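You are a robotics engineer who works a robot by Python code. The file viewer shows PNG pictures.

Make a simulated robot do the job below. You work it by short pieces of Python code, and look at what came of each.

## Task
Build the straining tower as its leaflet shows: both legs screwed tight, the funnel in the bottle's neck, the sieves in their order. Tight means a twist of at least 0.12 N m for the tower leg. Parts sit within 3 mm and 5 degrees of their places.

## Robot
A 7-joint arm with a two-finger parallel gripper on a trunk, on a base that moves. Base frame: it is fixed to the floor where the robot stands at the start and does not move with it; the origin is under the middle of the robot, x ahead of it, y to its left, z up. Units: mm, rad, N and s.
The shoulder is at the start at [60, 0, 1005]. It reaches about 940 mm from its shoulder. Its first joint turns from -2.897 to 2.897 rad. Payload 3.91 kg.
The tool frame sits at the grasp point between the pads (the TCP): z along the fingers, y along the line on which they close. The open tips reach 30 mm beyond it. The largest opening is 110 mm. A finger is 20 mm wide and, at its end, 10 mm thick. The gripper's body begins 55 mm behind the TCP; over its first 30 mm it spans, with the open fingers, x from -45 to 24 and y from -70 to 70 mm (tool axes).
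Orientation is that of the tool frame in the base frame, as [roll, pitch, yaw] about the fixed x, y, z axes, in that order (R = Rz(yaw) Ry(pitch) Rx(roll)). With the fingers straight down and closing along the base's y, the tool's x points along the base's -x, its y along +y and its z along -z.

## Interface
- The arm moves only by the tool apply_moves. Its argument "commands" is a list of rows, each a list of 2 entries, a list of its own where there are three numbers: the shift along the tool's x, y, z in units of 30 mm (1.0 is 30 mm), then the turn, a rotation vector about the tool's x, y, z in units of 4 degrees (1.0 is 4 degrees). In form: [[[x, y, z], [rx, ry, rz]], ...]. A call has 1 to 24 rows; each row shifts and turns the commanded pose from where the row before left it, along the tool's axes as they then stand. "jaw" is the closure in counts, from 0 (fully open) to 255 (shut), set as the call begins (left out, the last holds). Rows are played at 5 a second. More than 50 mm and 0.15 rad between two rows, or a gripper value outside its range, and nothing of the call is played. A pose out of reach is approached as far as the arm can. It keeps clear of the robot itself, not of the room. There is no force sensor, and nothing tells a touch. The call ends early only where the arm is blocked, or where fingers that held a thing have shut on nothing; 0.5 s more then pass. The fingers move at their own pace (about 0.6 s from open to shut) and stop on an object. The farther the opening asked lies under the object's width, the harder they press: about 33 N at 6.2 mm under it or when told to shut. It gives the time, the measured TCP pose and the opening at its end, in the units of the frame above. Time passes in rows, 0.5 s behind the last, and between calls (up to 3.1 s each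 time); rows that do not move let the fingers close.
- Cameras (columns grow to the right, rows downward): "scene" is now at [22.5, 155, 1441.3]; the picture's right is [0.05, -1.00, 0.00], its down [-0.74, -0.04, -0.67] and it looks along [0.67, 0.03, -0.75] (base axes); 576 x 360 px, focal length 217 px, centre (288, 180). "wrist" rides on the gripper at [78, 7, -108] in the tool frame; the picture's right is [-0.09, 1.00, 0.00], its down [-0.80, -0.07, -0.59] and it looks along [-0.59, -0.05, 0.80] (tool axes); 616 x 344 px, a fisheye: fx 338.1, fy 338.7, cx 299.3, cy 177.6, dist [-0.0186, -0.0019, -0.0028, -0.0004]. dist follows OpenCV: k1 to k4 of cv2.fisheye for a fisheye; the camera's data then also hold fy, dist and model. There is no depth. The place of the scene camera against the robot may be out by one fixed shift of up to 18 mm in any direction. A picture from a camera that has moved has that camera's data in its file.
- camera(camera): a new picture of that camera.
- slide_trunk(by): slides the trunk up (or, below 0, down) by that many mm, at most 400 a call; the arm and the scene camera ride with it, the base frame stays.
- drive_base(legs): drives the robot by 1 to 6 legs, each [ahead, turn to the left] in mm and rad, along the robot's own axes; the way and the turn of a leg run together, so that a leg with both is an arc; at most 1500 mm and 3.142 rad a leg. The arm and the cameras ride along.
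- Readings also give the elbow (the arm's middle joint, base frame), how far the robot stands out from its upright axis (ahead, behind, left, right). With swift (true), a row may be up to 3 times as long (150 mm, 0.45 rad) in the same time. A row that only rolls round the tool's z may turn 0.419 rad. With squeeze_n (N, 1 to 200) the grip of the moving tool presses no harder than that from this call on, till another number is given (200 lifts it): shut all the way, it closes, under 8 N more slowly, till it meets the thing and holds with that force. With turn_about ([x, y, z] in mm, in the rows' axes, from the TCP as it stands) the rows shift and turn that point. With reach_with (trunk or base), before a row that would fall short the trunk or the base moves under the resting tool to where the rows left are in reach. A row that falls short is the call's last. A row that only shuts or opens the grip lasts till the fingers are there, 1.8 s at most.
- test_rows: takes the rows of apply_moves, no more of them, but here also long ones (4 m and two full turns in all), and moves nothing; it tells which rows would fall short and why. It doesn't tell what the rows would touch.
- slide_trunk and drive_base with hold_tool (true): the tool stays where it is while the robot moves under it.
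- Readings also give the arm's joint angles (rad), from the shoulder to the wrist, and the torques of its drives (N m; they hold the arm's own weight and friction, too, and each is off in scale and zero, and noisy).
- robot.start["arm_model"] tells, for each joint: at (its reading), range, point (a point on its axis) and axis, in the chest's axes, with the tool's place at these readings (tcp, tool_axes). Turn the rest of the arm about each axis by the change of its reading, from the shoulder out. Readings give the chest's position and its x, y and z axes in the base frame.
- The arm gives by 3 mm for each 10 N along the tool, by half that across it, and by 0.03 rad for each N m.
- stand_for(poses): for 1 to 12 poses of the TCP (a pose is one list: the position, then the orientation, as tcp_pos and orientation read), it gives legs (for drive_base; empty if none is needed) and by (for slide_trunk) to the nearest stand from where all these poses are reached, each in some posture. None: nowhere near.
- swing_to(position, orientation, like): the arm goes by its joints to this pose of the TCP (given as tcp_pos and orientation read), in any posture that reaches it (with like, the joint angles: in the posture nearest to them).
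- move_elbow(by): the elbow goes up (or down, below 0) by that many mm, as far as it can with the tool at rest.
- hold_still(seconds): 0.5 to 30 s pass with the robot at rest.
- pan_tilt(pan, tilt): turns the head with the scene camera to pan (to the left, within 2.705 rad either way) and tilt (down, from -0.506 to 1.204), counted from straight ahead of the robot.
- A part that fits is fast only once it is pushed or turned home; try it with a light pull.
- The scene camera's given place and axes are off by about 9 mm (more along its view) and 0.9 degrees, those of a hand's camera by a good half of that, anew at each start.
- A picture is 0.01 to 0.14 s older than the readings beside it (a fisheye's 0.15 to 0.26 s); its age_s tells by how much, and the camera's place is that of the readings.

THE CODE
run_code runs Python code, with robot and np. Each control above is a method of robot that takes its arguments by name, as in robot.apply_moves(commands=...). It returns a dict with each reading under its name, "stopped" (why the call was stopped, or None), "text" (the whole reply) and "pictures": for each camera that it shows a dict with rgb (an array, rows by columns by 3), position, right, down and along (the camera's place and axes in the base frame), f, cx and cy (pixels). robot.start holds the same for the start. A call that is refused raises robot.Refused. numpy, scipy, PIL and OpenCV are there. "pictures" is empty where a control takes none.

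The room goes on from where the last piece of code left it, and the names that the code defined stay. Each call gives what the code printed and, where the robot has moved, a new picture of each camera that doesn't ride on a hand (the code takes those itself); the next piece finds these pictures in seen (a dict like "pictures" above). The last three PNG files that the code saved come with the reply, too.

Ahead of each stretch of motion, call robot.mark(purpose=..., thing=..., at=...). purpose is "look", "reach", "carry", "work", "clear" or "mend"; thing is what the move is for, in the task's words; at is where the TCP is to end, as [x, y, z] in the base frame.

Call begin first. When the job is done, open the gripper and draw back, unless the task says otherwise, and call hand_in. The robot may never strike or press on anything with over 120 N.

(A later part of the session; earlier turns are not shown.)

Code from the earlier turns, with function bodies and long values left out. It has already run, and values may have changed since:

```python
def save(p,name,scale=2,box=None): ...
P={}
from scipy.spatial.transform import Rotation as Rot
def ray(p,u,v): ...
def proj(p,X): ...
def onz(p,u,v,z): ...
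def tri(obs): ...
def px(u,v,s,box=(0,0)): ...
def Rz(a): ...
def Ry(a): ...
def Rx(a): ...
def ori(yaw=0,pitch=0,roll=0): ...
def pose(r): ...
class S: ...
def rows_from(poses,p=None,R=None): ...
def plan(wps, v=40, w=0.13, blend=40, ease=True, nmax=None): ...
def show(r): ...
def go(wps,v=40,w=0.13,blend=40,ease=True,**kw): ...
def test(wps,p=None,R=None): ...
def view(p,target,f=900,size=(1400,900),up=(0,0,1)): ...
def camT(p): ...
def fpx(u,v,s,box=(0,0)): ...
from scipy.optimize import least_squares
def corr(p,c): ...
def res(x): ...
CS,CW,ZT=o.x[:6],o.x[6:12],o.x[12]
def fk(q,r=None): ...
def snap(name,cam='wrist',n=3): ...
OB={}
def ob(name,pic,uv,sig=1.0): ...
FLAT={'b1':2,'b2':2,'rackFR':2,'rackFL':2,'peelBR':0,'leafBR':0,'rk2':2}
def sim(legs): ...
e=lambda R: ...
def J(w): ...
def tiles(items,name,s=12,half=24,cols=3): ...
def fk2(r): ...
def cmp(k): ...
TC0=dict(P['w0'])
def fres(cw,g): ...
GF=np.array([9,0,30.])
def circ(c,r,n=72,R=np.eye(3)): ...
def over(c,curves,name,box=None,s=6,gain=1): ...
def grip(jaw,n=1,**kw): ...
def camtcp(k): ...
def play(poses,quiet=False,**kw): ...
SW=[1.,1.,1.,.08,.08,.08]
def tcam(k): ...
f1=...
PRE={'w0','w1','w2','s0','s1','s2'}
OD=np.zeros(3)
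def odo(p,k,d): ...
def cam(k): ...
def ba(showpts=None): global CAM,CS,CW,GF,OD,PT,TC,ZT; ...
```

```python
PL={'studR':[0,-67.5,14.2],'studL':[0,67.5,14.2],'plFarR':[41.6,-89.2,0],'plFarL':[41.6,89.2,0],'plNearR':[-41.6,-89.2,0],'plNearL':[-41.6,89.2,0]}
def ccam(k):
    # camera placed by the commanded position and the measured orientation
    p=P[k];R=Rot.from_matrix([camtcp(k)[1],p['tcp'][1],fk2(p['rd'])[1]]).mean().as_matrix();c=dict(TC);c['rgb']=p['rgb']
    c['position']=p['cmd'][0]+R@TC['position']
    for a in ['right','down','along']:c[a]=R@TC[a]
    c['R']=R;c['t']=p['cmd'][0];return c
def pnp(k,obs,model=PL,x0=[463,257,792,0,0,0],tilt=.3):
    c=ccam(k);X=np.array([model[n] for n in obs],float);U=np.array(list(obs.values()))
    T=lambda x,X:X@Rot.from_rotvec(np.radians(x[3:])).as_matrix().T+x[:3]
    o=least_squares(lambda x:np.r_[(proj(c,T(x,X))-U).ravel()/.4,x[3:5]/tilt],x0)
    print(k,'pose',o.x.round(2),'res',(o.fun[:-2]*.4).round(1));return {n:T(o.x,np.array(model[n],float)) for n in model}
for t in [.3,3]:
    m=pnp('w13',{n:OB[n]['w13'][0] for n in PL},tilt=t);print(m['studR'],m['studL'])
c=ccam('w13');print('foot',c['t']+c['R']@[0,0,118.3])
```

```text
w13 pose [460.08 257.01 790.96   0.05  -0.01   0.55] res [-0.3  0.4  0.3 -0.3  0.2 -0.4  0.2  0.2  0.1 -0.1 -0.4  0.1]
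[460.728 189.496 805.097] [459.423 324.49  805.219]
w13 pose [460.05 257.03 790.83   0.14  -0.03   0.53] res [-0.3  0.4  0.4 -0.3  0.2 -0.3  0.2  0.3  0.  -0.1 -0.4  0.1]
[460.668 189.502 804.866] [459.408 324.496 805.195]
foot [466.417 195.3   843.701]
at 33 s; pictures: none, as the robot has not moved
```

```python
go([([460.3,189.2,929.5],S.R)],v=14)
snap('w14');cmp('w14')
c=ccam('w14');print('foot',c['t']+c['R']@[0,0,118.3])
uv={n:proj(c,m[n])[0] for n in m};print(uv)
f1=tiles([('w14',*uv[n]) for n in PL],'a.png',s=12,half=20,cols=3)
```

```text
t 33.8 tcp [459.6 187.8 930.2] err [-0.7 -1.4  0.7] roterr [ 0.11  -0.208 -0.002] w 20.9 stop None
  q [1.309, 0.047, 0.709, 2.423, -0.044, 0.681, -2.71] tq [-0.18, -7.0, 0.04, -5.8, 0.09, 0.07, 0.02] elbow [211.5, 225.3, 1383.1] chest [107.7, 221.4, 1004.0]
w14 cam->tcp [460.3 189.3 929.7] read [-0.7 -1.5  0.5] fk [ 2.9 -0.8  1. ] cmd [-0.  -0.1 -0.2] rot read [-0.03 -0.02 -0.07] fk [0.02 0.03 0.08] cmd [-0.14  0.19 -0.06]
foot [460.682 189.481 811.201]
{'studR': array([306.84 ,  80.345]), 'studL': array([186.867, 173.611]), 'plFarR': array([294.764,  15.68 ]), 'plFarL': array([145.486, 147.883]), 'plNearR': array([360.078,  97.914]), 'plNearL': array([207.957, 202.969])}
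at 34 s; pictures: scene, a.png
```

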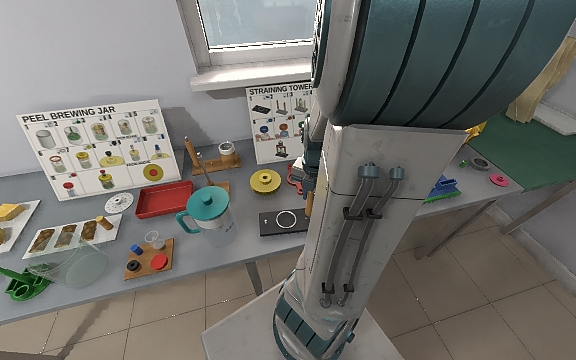

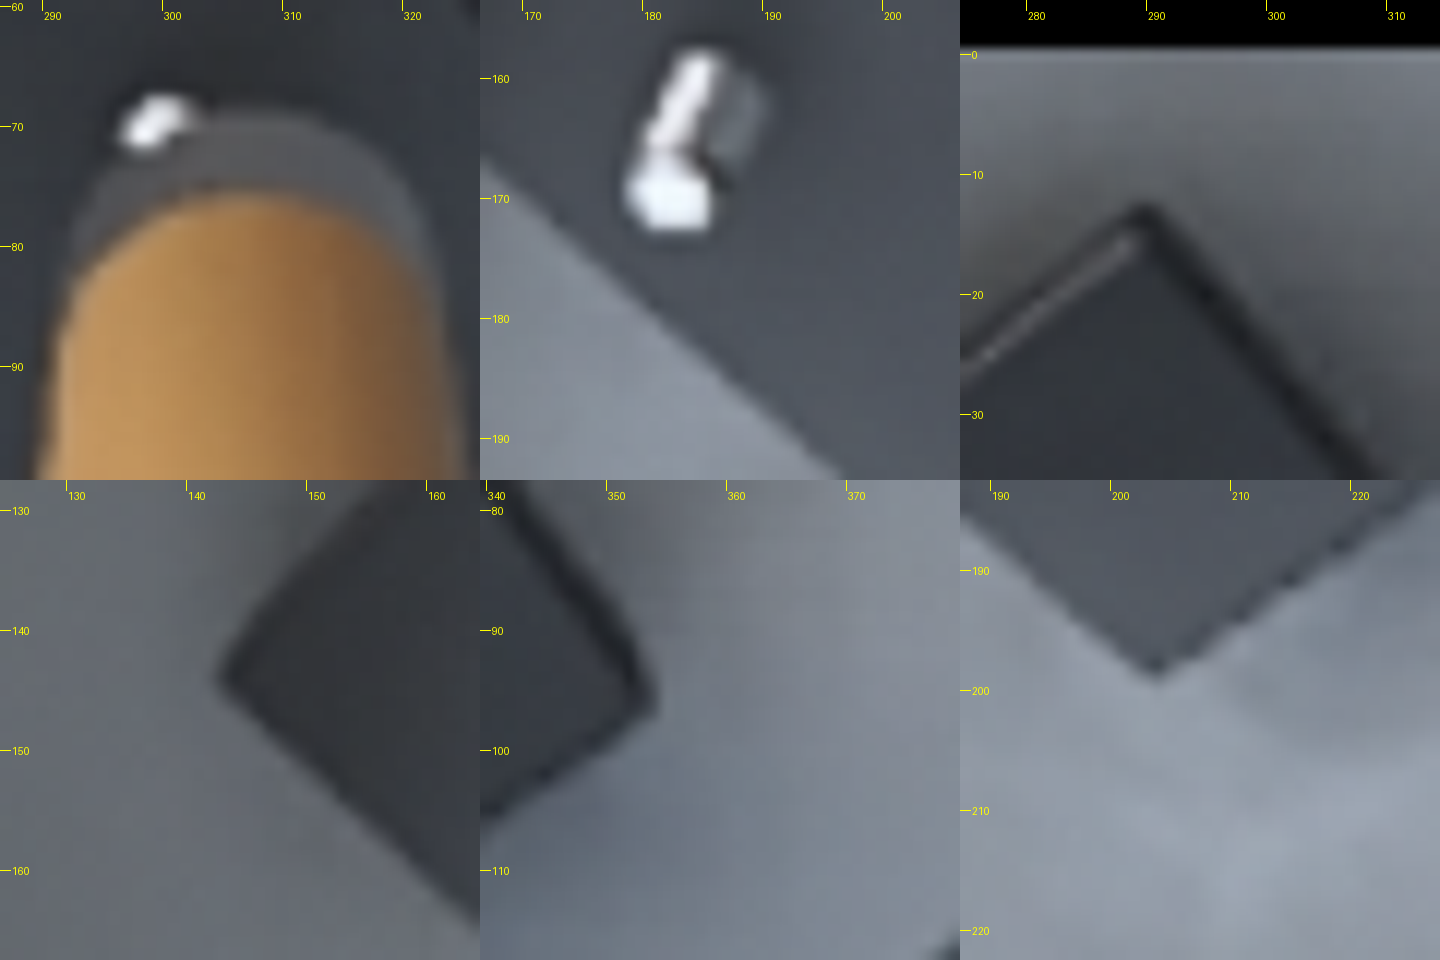

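```python
S.last=robot.hold_still(seconds=0.5);show(S.last)
snap('w15');cmp('w15');print(P['w15']['age_s'])
f1=tiles([('w15',*uv[n]) for n in PL],'a.png',s=12,half=20,cols=3)
```

```text
t 34.3 tcp [459.5 188.  930.2] err [-0.8 -1.2  0.7] roterr [ 0.11  -0.208 -0.002] w 20.9 stop None
  q [1.309, 0.049, 0.709, 2.423, -0.045, 0.681, -2.709] tq [-0.76, -6.03, 0.01, -5.98, -0.08, -0.15, 0.1] elbow [211.5, 225.3, 1383.1] chest [107.6, 221.6, 1004.0]
w15 cam->tcp [460.2 189.4 929.7] read [-0.7 -1.4  0.5] fk [ 2.8 -0.9  0.6] cmd [ 0.1 -0.2 -0.2] rot read [-0.01 -0.03 -0.05] fk [0.09 0.09 0.09] cmd [-0.12  0.18 -0.04]
0.239
at 34 s; pictures: scene, a.png
```

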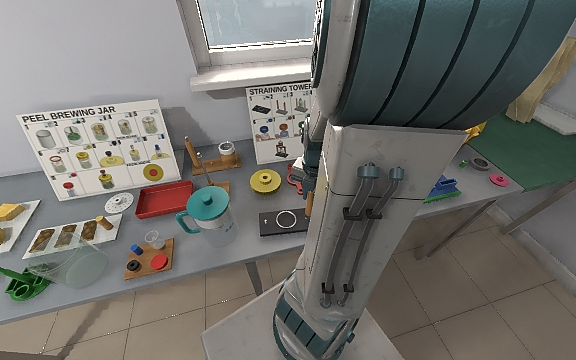

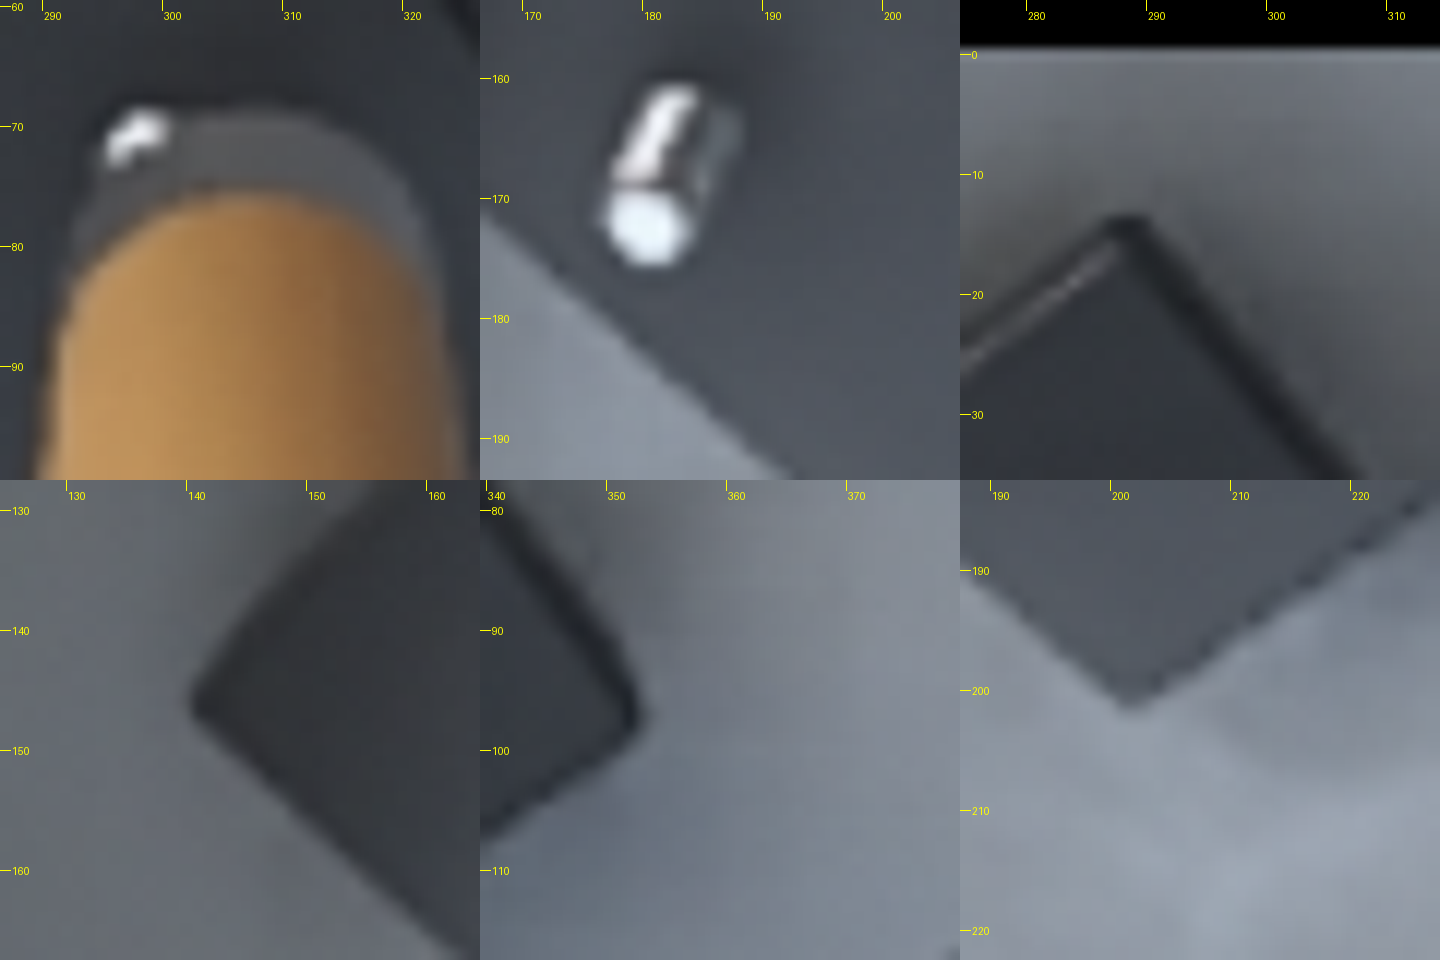

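```python
o15={n:f1(*q) for n,q in dict(studL=(648,228),plFarR=(1127,240),plFarL=(187,711),plNearR=(641,730),plNearL=(1131,715)).items()}
for n in o15: ob(n,'w15',o15[n],.5)
LAG={'w1','w4','w5','w7','w9','w10','w13'}
def ba(showpts=None):
    global CAM,PT,CS,CW,ZT,GF,TC,OD
    ns=[n for n in OB if len(OB[n])>1];pics=sorted({k for n in ns for k in OB[n]})
    X0=np.array([tri([(cam(k),*uv) for k,(uv,s) in OB[n].items()])[0] for n in ns]);m=len(pics);b=19
    def cams(x): return {k:corr(corr(odo(P[k],k,x[16:19]),x[b+6*i:b+6+6*i]),x[:6] if k[0]=='s' else x[6:12]) for i,k in enumerate(pics)}
    idx={k:[i for i,n in enumerate(ns) if k in OB[n]] for k in pics}
    sg=np.array([[5,5,5,.1,.1,.1] if k[0]=='s' else ([4,4,4]+[.12 if k in('w5','w7','w4') else 1.]*3 if k in LAG else [.7,.7,.7,.07,.07,.07]) for k in pics])
    def res(x):
        X=x[b+6*m:].reshape(-1,3);C=cams(x)
        r=[x[:6]/[12,12,14,.6,.6,.6],x[6:12]/[3,3,4,.35,.35,.35],(x[b:b+6*m].reshape(-1,6)/sg).ravel(),fres(x[6:12],x[13:16]),x[16:19]/[2,2,.2]]
        for k in pics: r.append(((proj(C[k],X[idx[k]])-[OB[ns[i]][k][0] for i in idx[k]])/np.array([OB[ns[i]][k][1] for i in idx[k]])[:,None]).ravel())
        r.append([(X[ns.index(n),2]-x[12]-h)/2 for n,h in FLAT.items() if n in ns])
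        return np.concatenate(r)
    o=least_squares(res,np.r_[CS,CW,ZT,GF,OD,np.zeros(6*m),X0.ravel()],loss='soft_l1',f_scale=2);x=o.x
    sd=np.sqrt(np.diag(np.linalg.inv(o.jac.T@o.jac)))
    CS,CW,ZT,GF,OD=x[:6],x[6:12],x[12],x[13:16],x[16:19];CAM=cams(x);PT=dict(zip(ns,x[b+6*m:].reshape(-1,3)));TC=corr(TC0,CW)
    print('cost',o.cost,'CS',CS,'CW',CW,'+-',sd[6:12],'ZT',ZT,sd[12],GF,'OD',OD)
    for i,n in enumerate(ns):
        if showpts is None or n in showpts: print(n,PT[n].round(1),sd[b+6*m+3*i:][:3].round(1),{k:round(float(np.linalg.norm(proj(CAM[k],PT[n])[0]-uv)),1) for k,(uv,s) in OB[n].items()})
    print({k:(CAM[k]['position']-corr(odo(P[k],k,OD),CW)['position']).round(1).tolist() for k in CAM if k[0]=='w'})
ba(['studL','studR','plFarR','plFarL','plNearR','plNearL','yel','rk1','rk2','leg1','leg2','funnel'])
m=pnp('w15',o15);print(m['studR'],m['studL'])
c=ccam('w15');print('foot',c['t']+c['R']@[0,0,118.3])
over(c,[circ([0,0,118.3],11)@c['R'].T+c['t'],circ(m['studR']-[0,0,14.2],4),circ([0,0,118.3-135],11)@c['R'].T+c['t']],'a.png',(240,50,380,270),7)
```

```text
cost 37.8259036390401 CS [ 5.152 16.144 20.136 -0.853  0.462  0.235] CW [-3.889 -4.677 -3.194  0.121 -0.223 -0.268] +- [0.468 0.679 1.085 0.174 0.151 0.104] ZT 774.1869895324538 2.3606577096029384 [ 9.105  0.542 29.836] OD [ 0.494 -1.181  0.104]
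studL [464.  328.2 805.2] [0.8 1.1 1.7] {'s1': 2.2, 'w0': 0.1, 'w2': 0.3, 's3': 1.4, 'w13': 0.3, 'w15': 0.2}
studR [464.  193.4 804.7] [0.8 0.8 1.9] {'s1': 1.4, 'w0': 0.2, 'w2': 0.2, 'w13': 0.1}
plFarL [505.2 350.5 790.2] [0.8 1.2 1.9] {'s1': 0.7, 'w0': 0.0, 'w2': 0.5, 'w13': 0.2, 'w15': 0.4}
plFarR [505.  172.3 791.8] [0.7 0.8 2.1] {'s1': 0.1, 'w0': 0.5, 'w2': 0.1, 'w13': 0.3, 'w15': 0.2}
leg1 [768.6 593.8 935.3] [2.1 2.3 2.6] {'s1': 0.6, 'w1': 0.5, 'w2': 0.8, 's3': 0.8, 'w7': 0.2}
leg2 [776.5 538.3 934.1] [2.1 1.5 2.6] {'s1': 0.4, 'w1': 0.5, 'w2': 0.6, 's3': 0.2, 'w4': 0.1, 'w5': 0.1}
funnel [784.6 463.9 863.5] [1.6 1.3 2.2] {'s1': 0.6, 'w1': 1.0, 'w2': 0.5, 'w3': 0.3, 'w4': 1.8, 'w9': 0.5, 'w7': 0.4, 'w10': 0.2}
yel [649.3 320.3 808.4] [1.4 1.3 2.4] {'w2': 0.3, 's1': 0.2, 'w3': 0.2, 'w13': 0.2}
rk1 [675.7 464.7 779.4] [1.3 1.4 2.4] {'w2': 0.6, 's1': 0.5, 'w3': 0.5, 'w9': 0.5, 'w13': 0.2, 'w10': 0.3}
rk2 [576.8 455.3 777.7] [1.2 1.3 2.2] {'w2': 1.0, 's1': 0.5, 'w3': 0.4, 'w9': 0.2, 'w13': 0.8, 'w10': 0.6}
plNearR [422.5 172.8 790.7] [0.9 0.8 1.9] {'w13': 0.2, 'w0': 0.1, 'w15': 0.3}
plNearL [422.1 350.3 790.3] [0.9 1.2 1.8] {'w13': 0.3, 'w0': 0.3, 'w15': 0.1}
{'w0': [0.2, 0.3, -0.2], 'w1': [-0.4, -0.6, -1.2], 'w10': [-0.9, -0.8, -1.8], 'w13': [2.5, 2.3, -1.1], 'w15': [0.4, 0.1, 0.3], 'w2': [-0.1, -0.4, 0.3], 'w3': [-0.4, -0.0, -0.1], 'w4': [-1.3, 0.5, 0.2], 'w5': [-0.5, -0.6, -1.8], 'w7': [-1.1, -0.7, -1.8], 'w9': [-0.1, 1.0, 0.1]}
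w15 pose [462.79 261.75 788.48   0.11   0.06  -0.02] res [ 0.1  0.  -0.2  0.3 -0.1 -0.1  0.3 -0.1 -0.  -0.1]
[462.779 194.22  802.554] [462.825 329.22  802.803]
foot [460.623 189.497 811.201]
at 34 s; pictures: a.png
```

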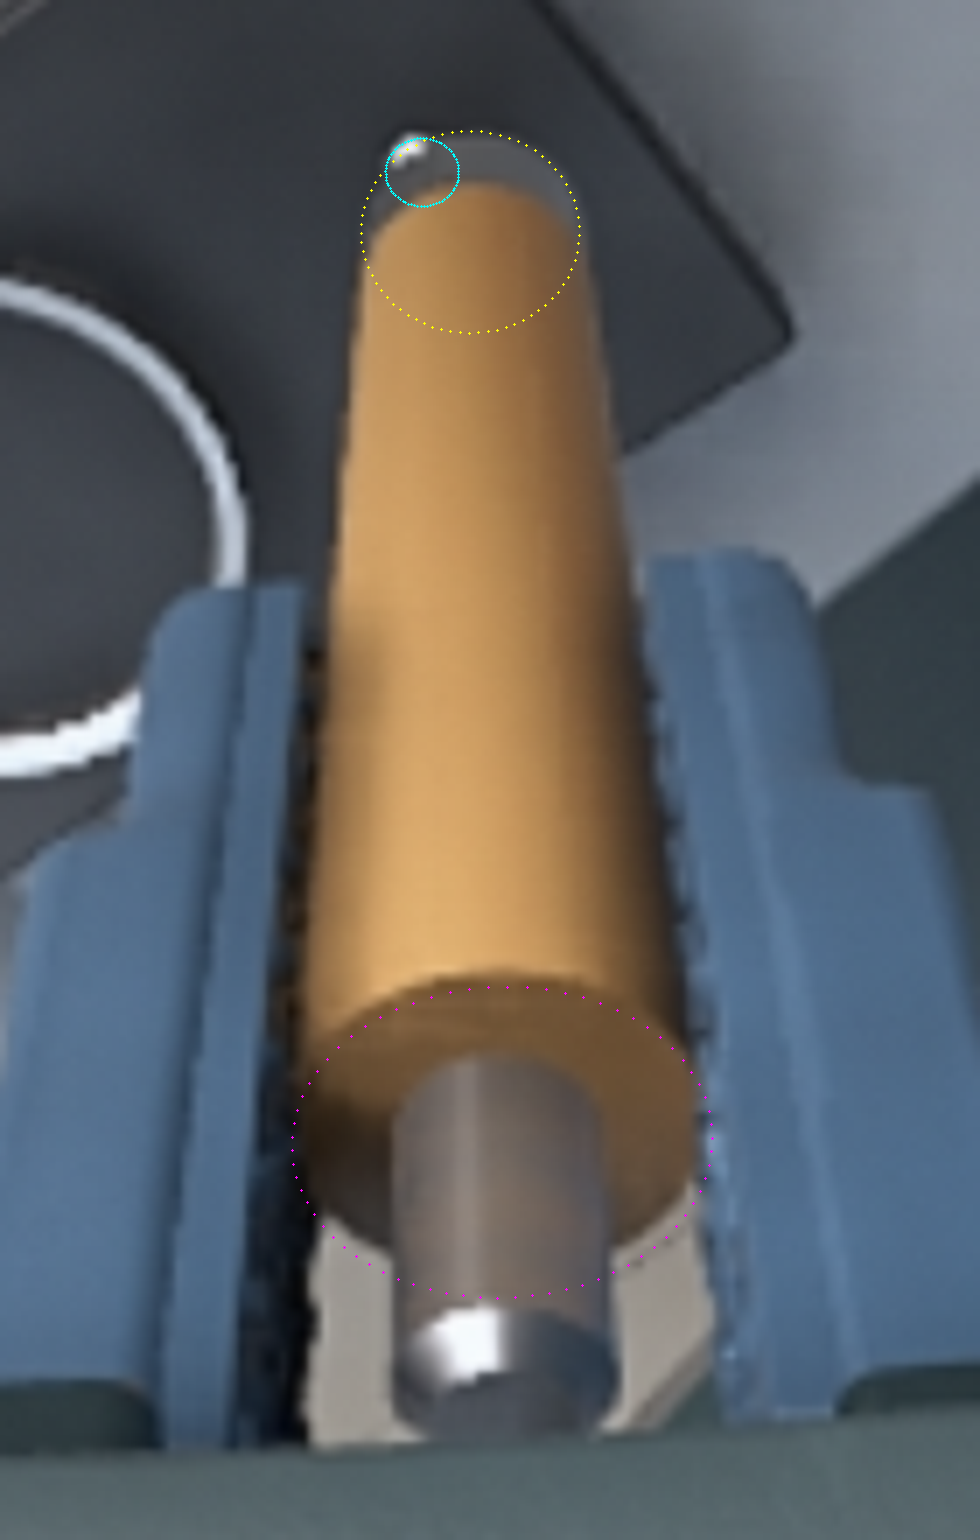

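```python
PL={'studR':[0,-67.4,14.2],'studL':[0,67.4,14.2],'plFarR':[41.3,-88.9,0],'plFarL':[41.3,88.9,0],'plNearR':[-41.3,-88.9,0],'plNearL':[-41.3,88.9,0]}
def go(wps,v=40,w=0.13,blend=40,ease=True,hold=1,**kw):
    ps=plan(wps,v,w,blend,ease);return play(ps+[ps[-1]]*hold,**kw)
def show(r):
    p,R=pose(r)
    print('t',r['t'],'cmd',S.p.round(1),'err',(p-S.p).round(1),'fk',(fk2(r)[0]-S.p).round(1),'rot',np.degrees(Rot.from_matrix(R@S.R.T).as_rotvec()).round(2),'w',r['width']);print('  q',r['joint angles'],'tq',r['joint torques'])
play([(np.array(q),S.R) for q in [[462.5,192,928.5],[463.6,193.2,927],[463.6,193.2,924.5],[463.6,193.2,921.5],[463.6,193.2,919],[463.6,193.2,919]]])
snap('w16');c=ccam('w16')
from scipy.ndimage import map_coordinates,gaussian_filter
def edges(c,curve,rng=3,pol=0,ch=None):
    # strongest edge along the normals of a projected 3D curve
    uv=proj(c,curve);t=np.gradient(uv,axis=0);t/=np.linalg.norm(t,axis=1)[:,None]+1e-9;n=np.stack([t[:,1],-t[:,0]],1)
    s=np.arange(-rng,rng+.01,.2);Q=uv[:,None]+s[None,:,None]*n[:,None]
    I=gaussian_filter(c['rgb'].astype(float),(.6,.6,0))
    V=np.stack([map_coordinates(I[...,j],[Q[...,1],Q[...,0]],order=3,mode='nearest') for j in range(3)],-1)
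    G=np.gradient(V,axis=1)*5
    g=np.linalg.norm(G,axis=2) if ch is None else (np.abs(G@np.array(ch,float)) if pol==0 else pol*(G@np.array(ch,float)))
    i=g.argmax(1);E=Q[np.arange(len(uv)),i];ok=(i>0)&(i<len(s)-1)&(g.max(1)>5)&(E[:,0]>1)&(E[:,0]<614)&(E[:,1]>1)&(E[:,1]<240)
    return E,n,ok
def seg(a,b,n=30): return np.linspace(np.array(a,float),np.array(b,float),n)
def efit(c,fn,x0,prior=None,rngs=(4,2.5,1.6),mask=None,verbose=True):
    x=np.array(x0,float)
    for rg in rngs:
        D=[edges(c,cv,rg) for cv in fn(x)]
        if mask: D=[(E,n,ok&mask(E)) for E,n,ok in D]
        def f(x):
            r=[((proj(c,cv)-E)*n).sum(1)[ok]/.5 for cv,(E,n,ok) in zip(fn(x),D)]
            return np.concatenate(r+([np.atleast_1d(prior(x))] if prior else []))
        o=least_squares(f,x,loss='cauchy');x=o.x
    if verbose: print('fit',x.round(2),'n',[int(d[2].sum()) for d in D],'med',round(np.median(np.abs(o.fun))*.5,2))
    return x
def Tf(x,X): return np.array(X,float)@Rot.from_rotvec(np.radians(x[3:6])).as_matrix().T+x[:3]
def plate(x):
    C=[PL[n] for n in ['plFarR','plFarL','plNearL','plNearR']]
    return [Tf(x,seg(C[i],C[(i+1)%4])[2:-2]) for i in range(4)]
m=pnp('w15',o15)
uv={n:proj(c,m[n])[0] for n in m};print(uv)
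f1=tiles([('w16',*uv[n]) for n in PL],'a.png',s=12,half=20,cols=3)
```

```text
t 35.6 cmd [463.6 193.2 919. ] err [-0.1 -0.4  0.2] fk [ 2.6 -1.4  1.2] rot [ 0.17 -0.11  0.11] w 20.9
  q [1.286, 0.087, 0.709, 2.428, -0.089, 0.648, -2.649] tq [-0.03, -7.37, 0.09, -5.45, 0.06, -0.08, 0.05]
w15 pose [462.79 261.75 788.48   0.11   0.06  -0.02] res [ 0.1  0.  -0.2  0.3 -0.1 -0.1  0.3 -0.1 -0.  -0.1]
{'studR': array([306.929,  85.476]), 'studL': array([182.643, 179.601]), 'plFarR': array([295.065,  18.044]), 'plFarL': array([140.467, 152.554]), 'plNearR': array([361.601, 103.739]), 'plNearL': array([204.311, 209.046])}
at 36 s; pictures: scene, a.png
```

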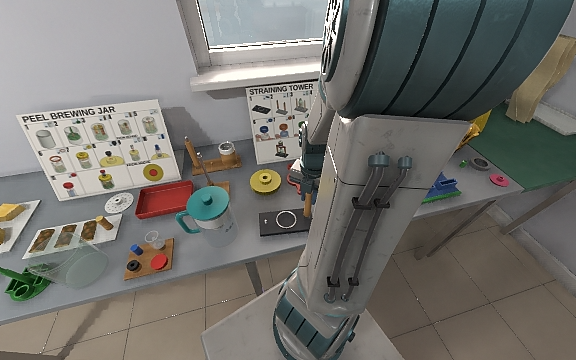

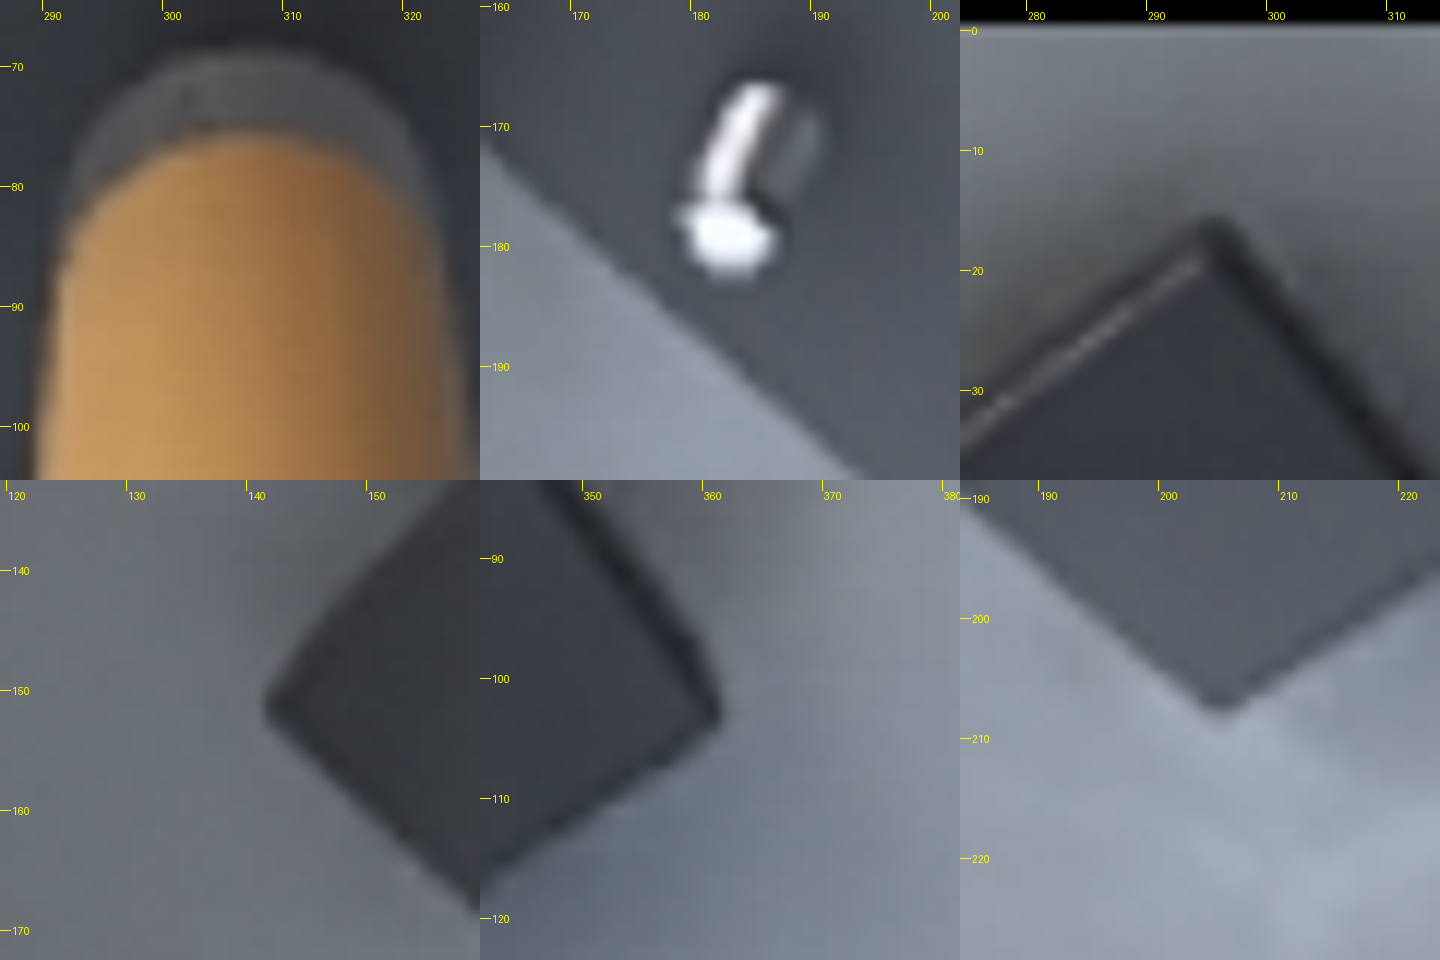

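```python
o16={n:f1(*q) for n,q in dict(studL=(730,236),plFarR=(1213,254),plFarL=(262,716),plNearR=(724,722),plNearL=(1222,721)).items()}
m=pnp('w16',o16,PL);print(m['studR'],'foot',c['t']+c['R']@[-.8,.15,120.5])
robot.mark(purpose='work',thing='tower leg',at=[463.6,193.2,910])
play([(np.array([463.6,193.2,z]),S.R) for z in [916.5,914,914]])
snap('w17');c=ccam('w17')
uv={n:proj(c,m[n])[0] for n in m}
f1=tiles([('w17',*uv[n]) for n in PL],'a.png',s=12,half=20,cols=3)
```

```text
w16 pose [462.49 261.3  788.33  -0.09   0.04   0.02] res [ 0.1  0.2  0.1 -0.1  0.2  0.2 -0.1 -0.  -0.4 -0.2]
[462.525 193.917 802.63 ] foot [463.111 193.862 798.5  ]
t 36.2 cmd [463.6 193.2 914. ] err [-1.4 -0.3  1.2] fk [ 2.7 -0.9  2.2] rot [ 0.11 -0.21 -0.  ] w 20.9
  q [1.279, 0.099, 0.707, 2.433, -0.105, 0.634, -2.632] tq [-0.57, -6.43, -0.08, -5.42, -0.13, 0.01, 0.07]
at 36 s; pictures: scene, a.png
```

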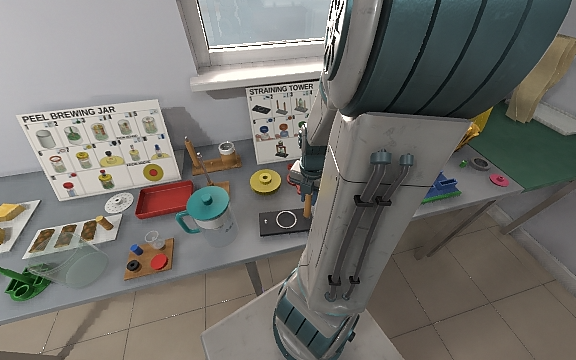

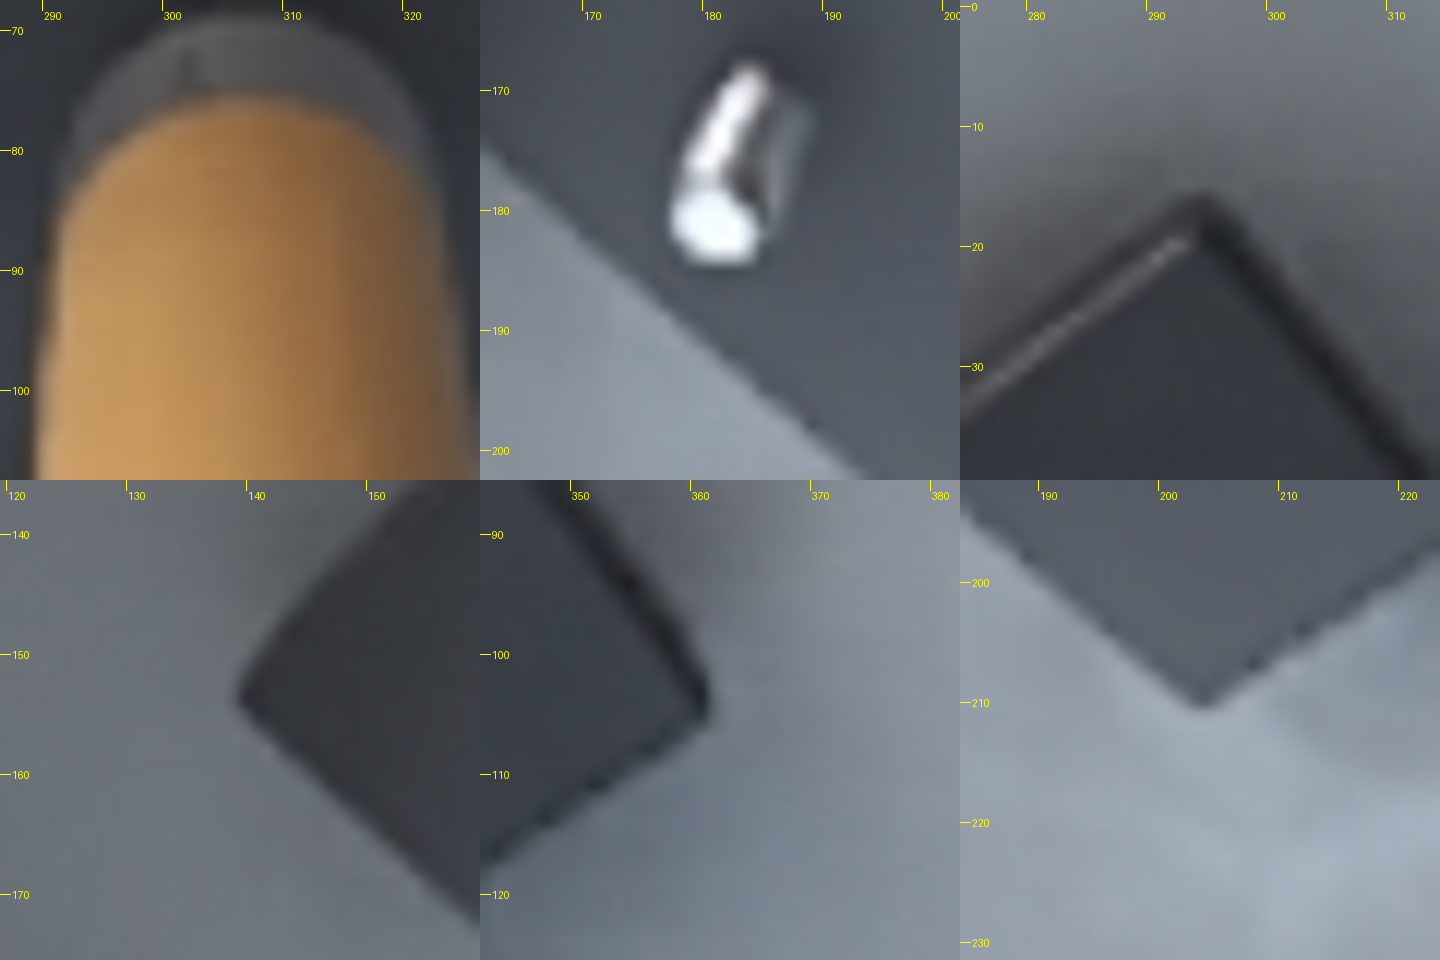

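```python
def twist(deg,dz=0,step=20,hold=1,**kw):
    n=int(np.ceil(abs(deg)/step));ps=[];p=S.p-[0,0,dz]
    if dz: ps.append((p,S.R))
    ps+=[(p,S.R@Rz(deg*(i+1)/n)) for i in range(n)]
    return play(ps+[ps[-1]]*hold,**kw)
def gmask(E,w=22):
    u,v=E.T;return ~((v>118)&(np.abs(u-312)<60+(v-118)*.3))&~((v>60)&(np.abs(u-308)<30))
XP=np.array([462.5,261.3,788.3,0,0,0])
def platefit(k,name='a.png',x0=None,extra=[]):
    c=ccam(k);x=efit(c,plate,XP if x0 is None else x0,prior=lambda x:np.r_[x[3:5]/.05,(x[:3]-XP[:3])/6],mask=gmask,rngs=(5,3,2))
    over(c,plate(x)+[circ(Tf(x,PL['studL']),3),circ(Tf(x,PL['studR']),3)]+extra,name,(60,0,560,270),3.6,1.3);return x
platefit('w16');platefit('w17')
twist(100,dz=1.5)
snap('w18');platefit('w18')
```

```text
fit [465.12 259.35 790.68   0.     0.    -0.05] n [22, 26, 0, 23] med 0.04
fit [465.89 259.28 789.7   -0.    -0.    -0.13] n [25, 26, 0, 23] med 0.17
t 37.8 cmd [463.6 193.2 912.5] err [-0.9 -0.1  2.4] fk [ 3.6 -0.6  3.7] rot [-0.1  -0.03  0.25] w 20.9
  q [1.052, 0.087, 0.475, 2.431, -0.073, 0.632, -0.925] tq [-0.46, -6.46, -0.03, -4.51, -0.05, -0.12, 0.08]
fit [464.59 258.6  791.51  -0.     0.01  -3.15] n [3, 18, 11, 18] med 0.81
at 38 s; pictures: scene, a.png
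```

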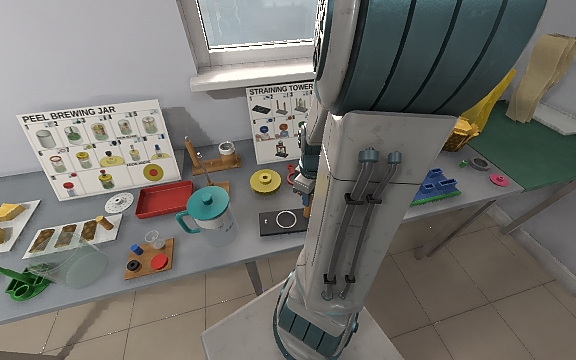

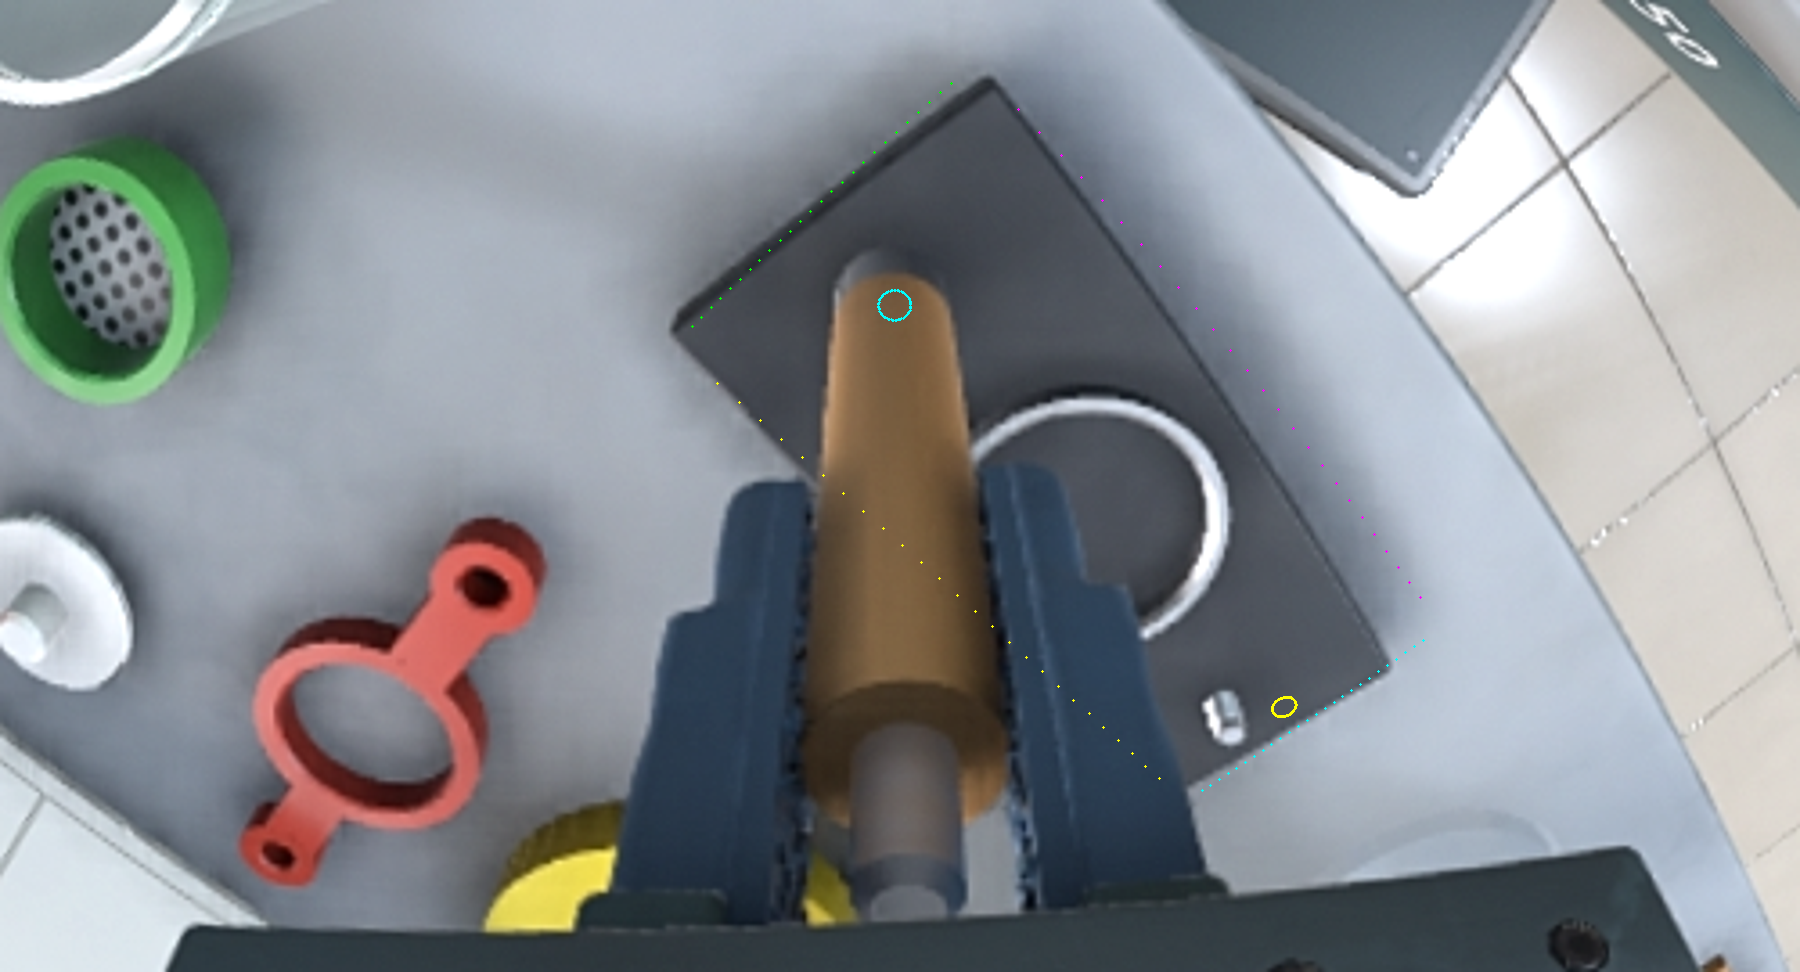

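```python
c=ccam('w18')
print([proj(c,PT[n]) for n in ['brN','brF']],px(482,587,3.6,(60,0)),px(277,857,3.6,(60,0)))
f1=tiles([('w18',307,82),('w18',400,199),('w18',248,90),('w18',335,25),('w18',444,184),('w18',312,215)],'a.png',s=12,half=22,cols=3)
snap('s18','scene');save(P['s18'],'b.png',14,(245,170,335,250))
for l in S.log[-4:]: print(l[0],l[2]['joint torques'],fk2(l[2])[0],l[2]['tcp_pos'])
for k in ['w15','w16','w17','w18']: cmp(k)
```

```text
[array([[209.234, 176.83 ]]), array([[164.795, 256.381]])] (193.38888888888889, 162.55555555555554) (136.44444444444446, 237.55555555555554)
[460.3 189.2 929.5] [-0.18, -7.0, 0.04, -5.8, 0.09, 0.07, 0.02] [463.19  188.472 930.744] [459.6, 187.8, 930.2]
[463.6 193.2 919. ] [-0.03, -7.37, 0.09, -5.45, 0.06, -0.08, 0.05] [466.24 191.78 920.19] [463.5, 192.8, 919.2]
[463.6 193.2 914. ] [-0.57, -6.43, -0.08, -5.42, -0.13, 0.01, 0.07] [466.267 192.304 916.176] [462.2, 192.9, 915.2]
[463.6 193.2 912.5] [-0.46, -6.46, -0.03, -4.51, -0.05, -0.12, 0.08] [467.179 192.607 916.23 ] [462.7, 193.1, 914.9]
w15 cam->tcp [460.2 189.4 929.7] read [-0.7 -1.4  0.5] fk [ 2.8 -0.9  0.6] cmd [ 0.1 -0.2 -0.2] rot read [-0.01 -0.03 -0.05] fk [0.09 0.09 0.09] cmd [-0.12  0.18 -0.04]
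w16 cam->tcp [464.  192.3 920.2] read [-0.5  0.5 -1. ] fk [ 2.3 -0.5  0. ] cmd [-0.4  0.9 -1.2] rot read [0.01 0.05 0.04] fk [ 0.    0.06 -0.08] cmd [-0.16  0.16 -0.08]
w17 cam->tcp [462.8 193.2 914.8] read [-0.6 -0.3  0.4] fk [ 3.5 -0.9  1.3] cmd [ 0.8 -0.  -0.8] rot read [ 0.01 -0.08 -0.01] fk [ 0.01 -0.    0.06] cmd [-0.1   0.13 -0.  ]
w18 cam->tcp [464.  194.2 915.1] read [-1.3 -1.1 -0.2] fk [ 3.2 -1.6  1.2] cmd [-0.4 -1.  -2.6] rot read [-0.02  0.02 -0.2 ] fk [-0.12 -0.07  0.1 ] cmd [ 0.08  0.05 -0.44]
at 38 s; pictures: a.png, b.png
```

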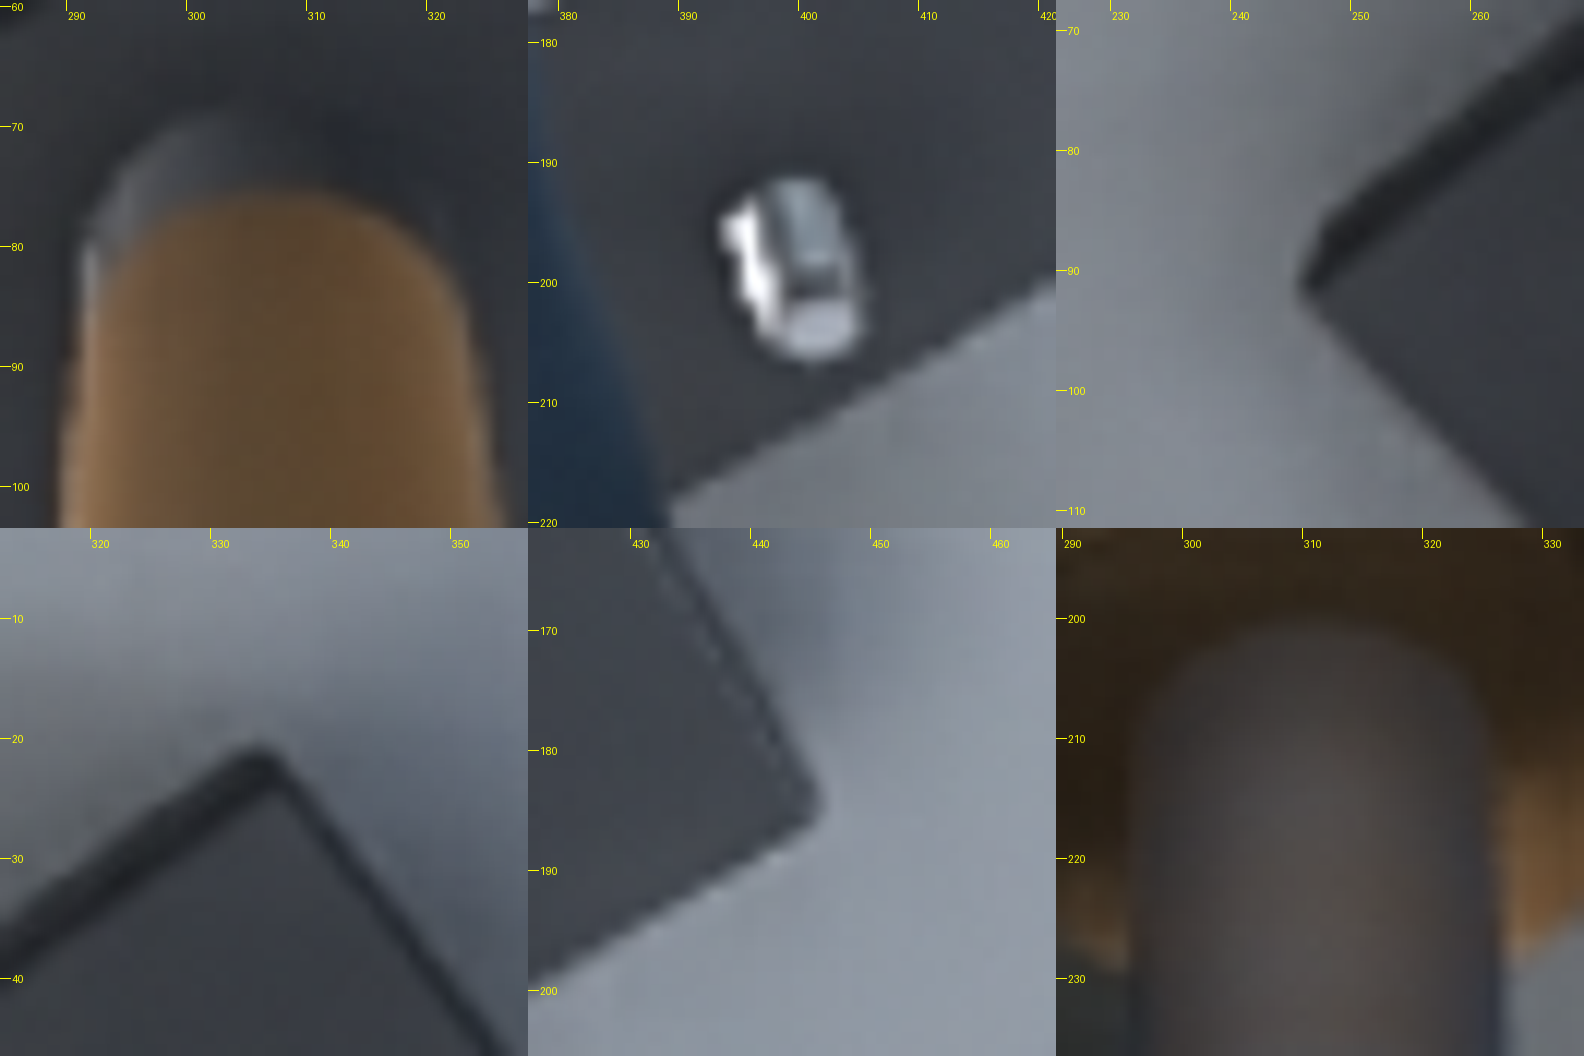

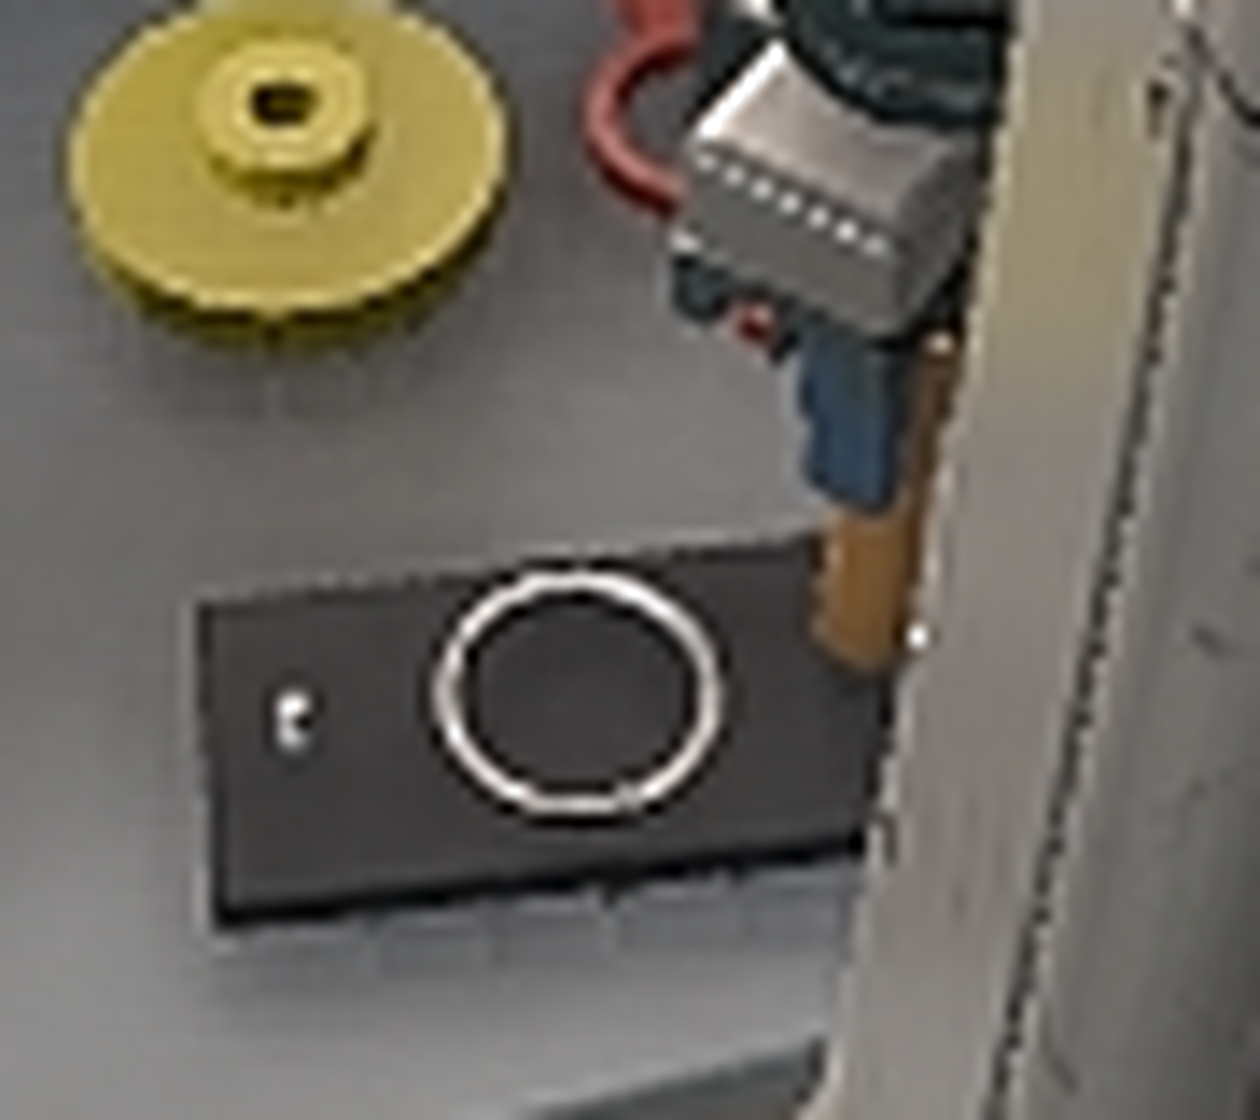

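```python
o18={n:f1(*q) for n,q in dict(studL=(820,326),plFarR=(1303,300),plNearR=(281,785),plNearL=(819,819)).items()}
m18=pnp('w18',o18,PL,tilt=.1)
mod={n:np.array(PL[n])+[463.7,261.3,790.5] for n in PL};mod.update(brN=PT['brN'],brF=PT['brF'])
o=dict(o18);o.update(brN=px(482,587,3.6,(60,0)),brF=px(277,857,3.6,(60,0)))
pnp('w18',o,mod,x0=np.zeros(6),tilt=.1)
print(m18['studR'],c['t']+c['R']@[-.8,.15,120.5])
tiles([('s9',275,222),('s18',275,222)],'a.png',s=14,half=30,cols=2)
```

```text
w18 pose [473.82 260.62 787.13  -0.01   0.    -8.72] res [ 0.1  0.2  0.1 -0.1 -0.1 -0.  -0.1 -0. ]
w18 pose [-23.02  71.17  -3.01  -0.08  -0.09  -8.73] res [ 0.2  0.5 -0.3  0.1 -0.3 -0.2  0.   0.2  0.5 -0.5  0.1 -0.1]
[463.6  194.   801.34] [464.173 193.621 791.999]
at 38 s; pictures: a.png
```

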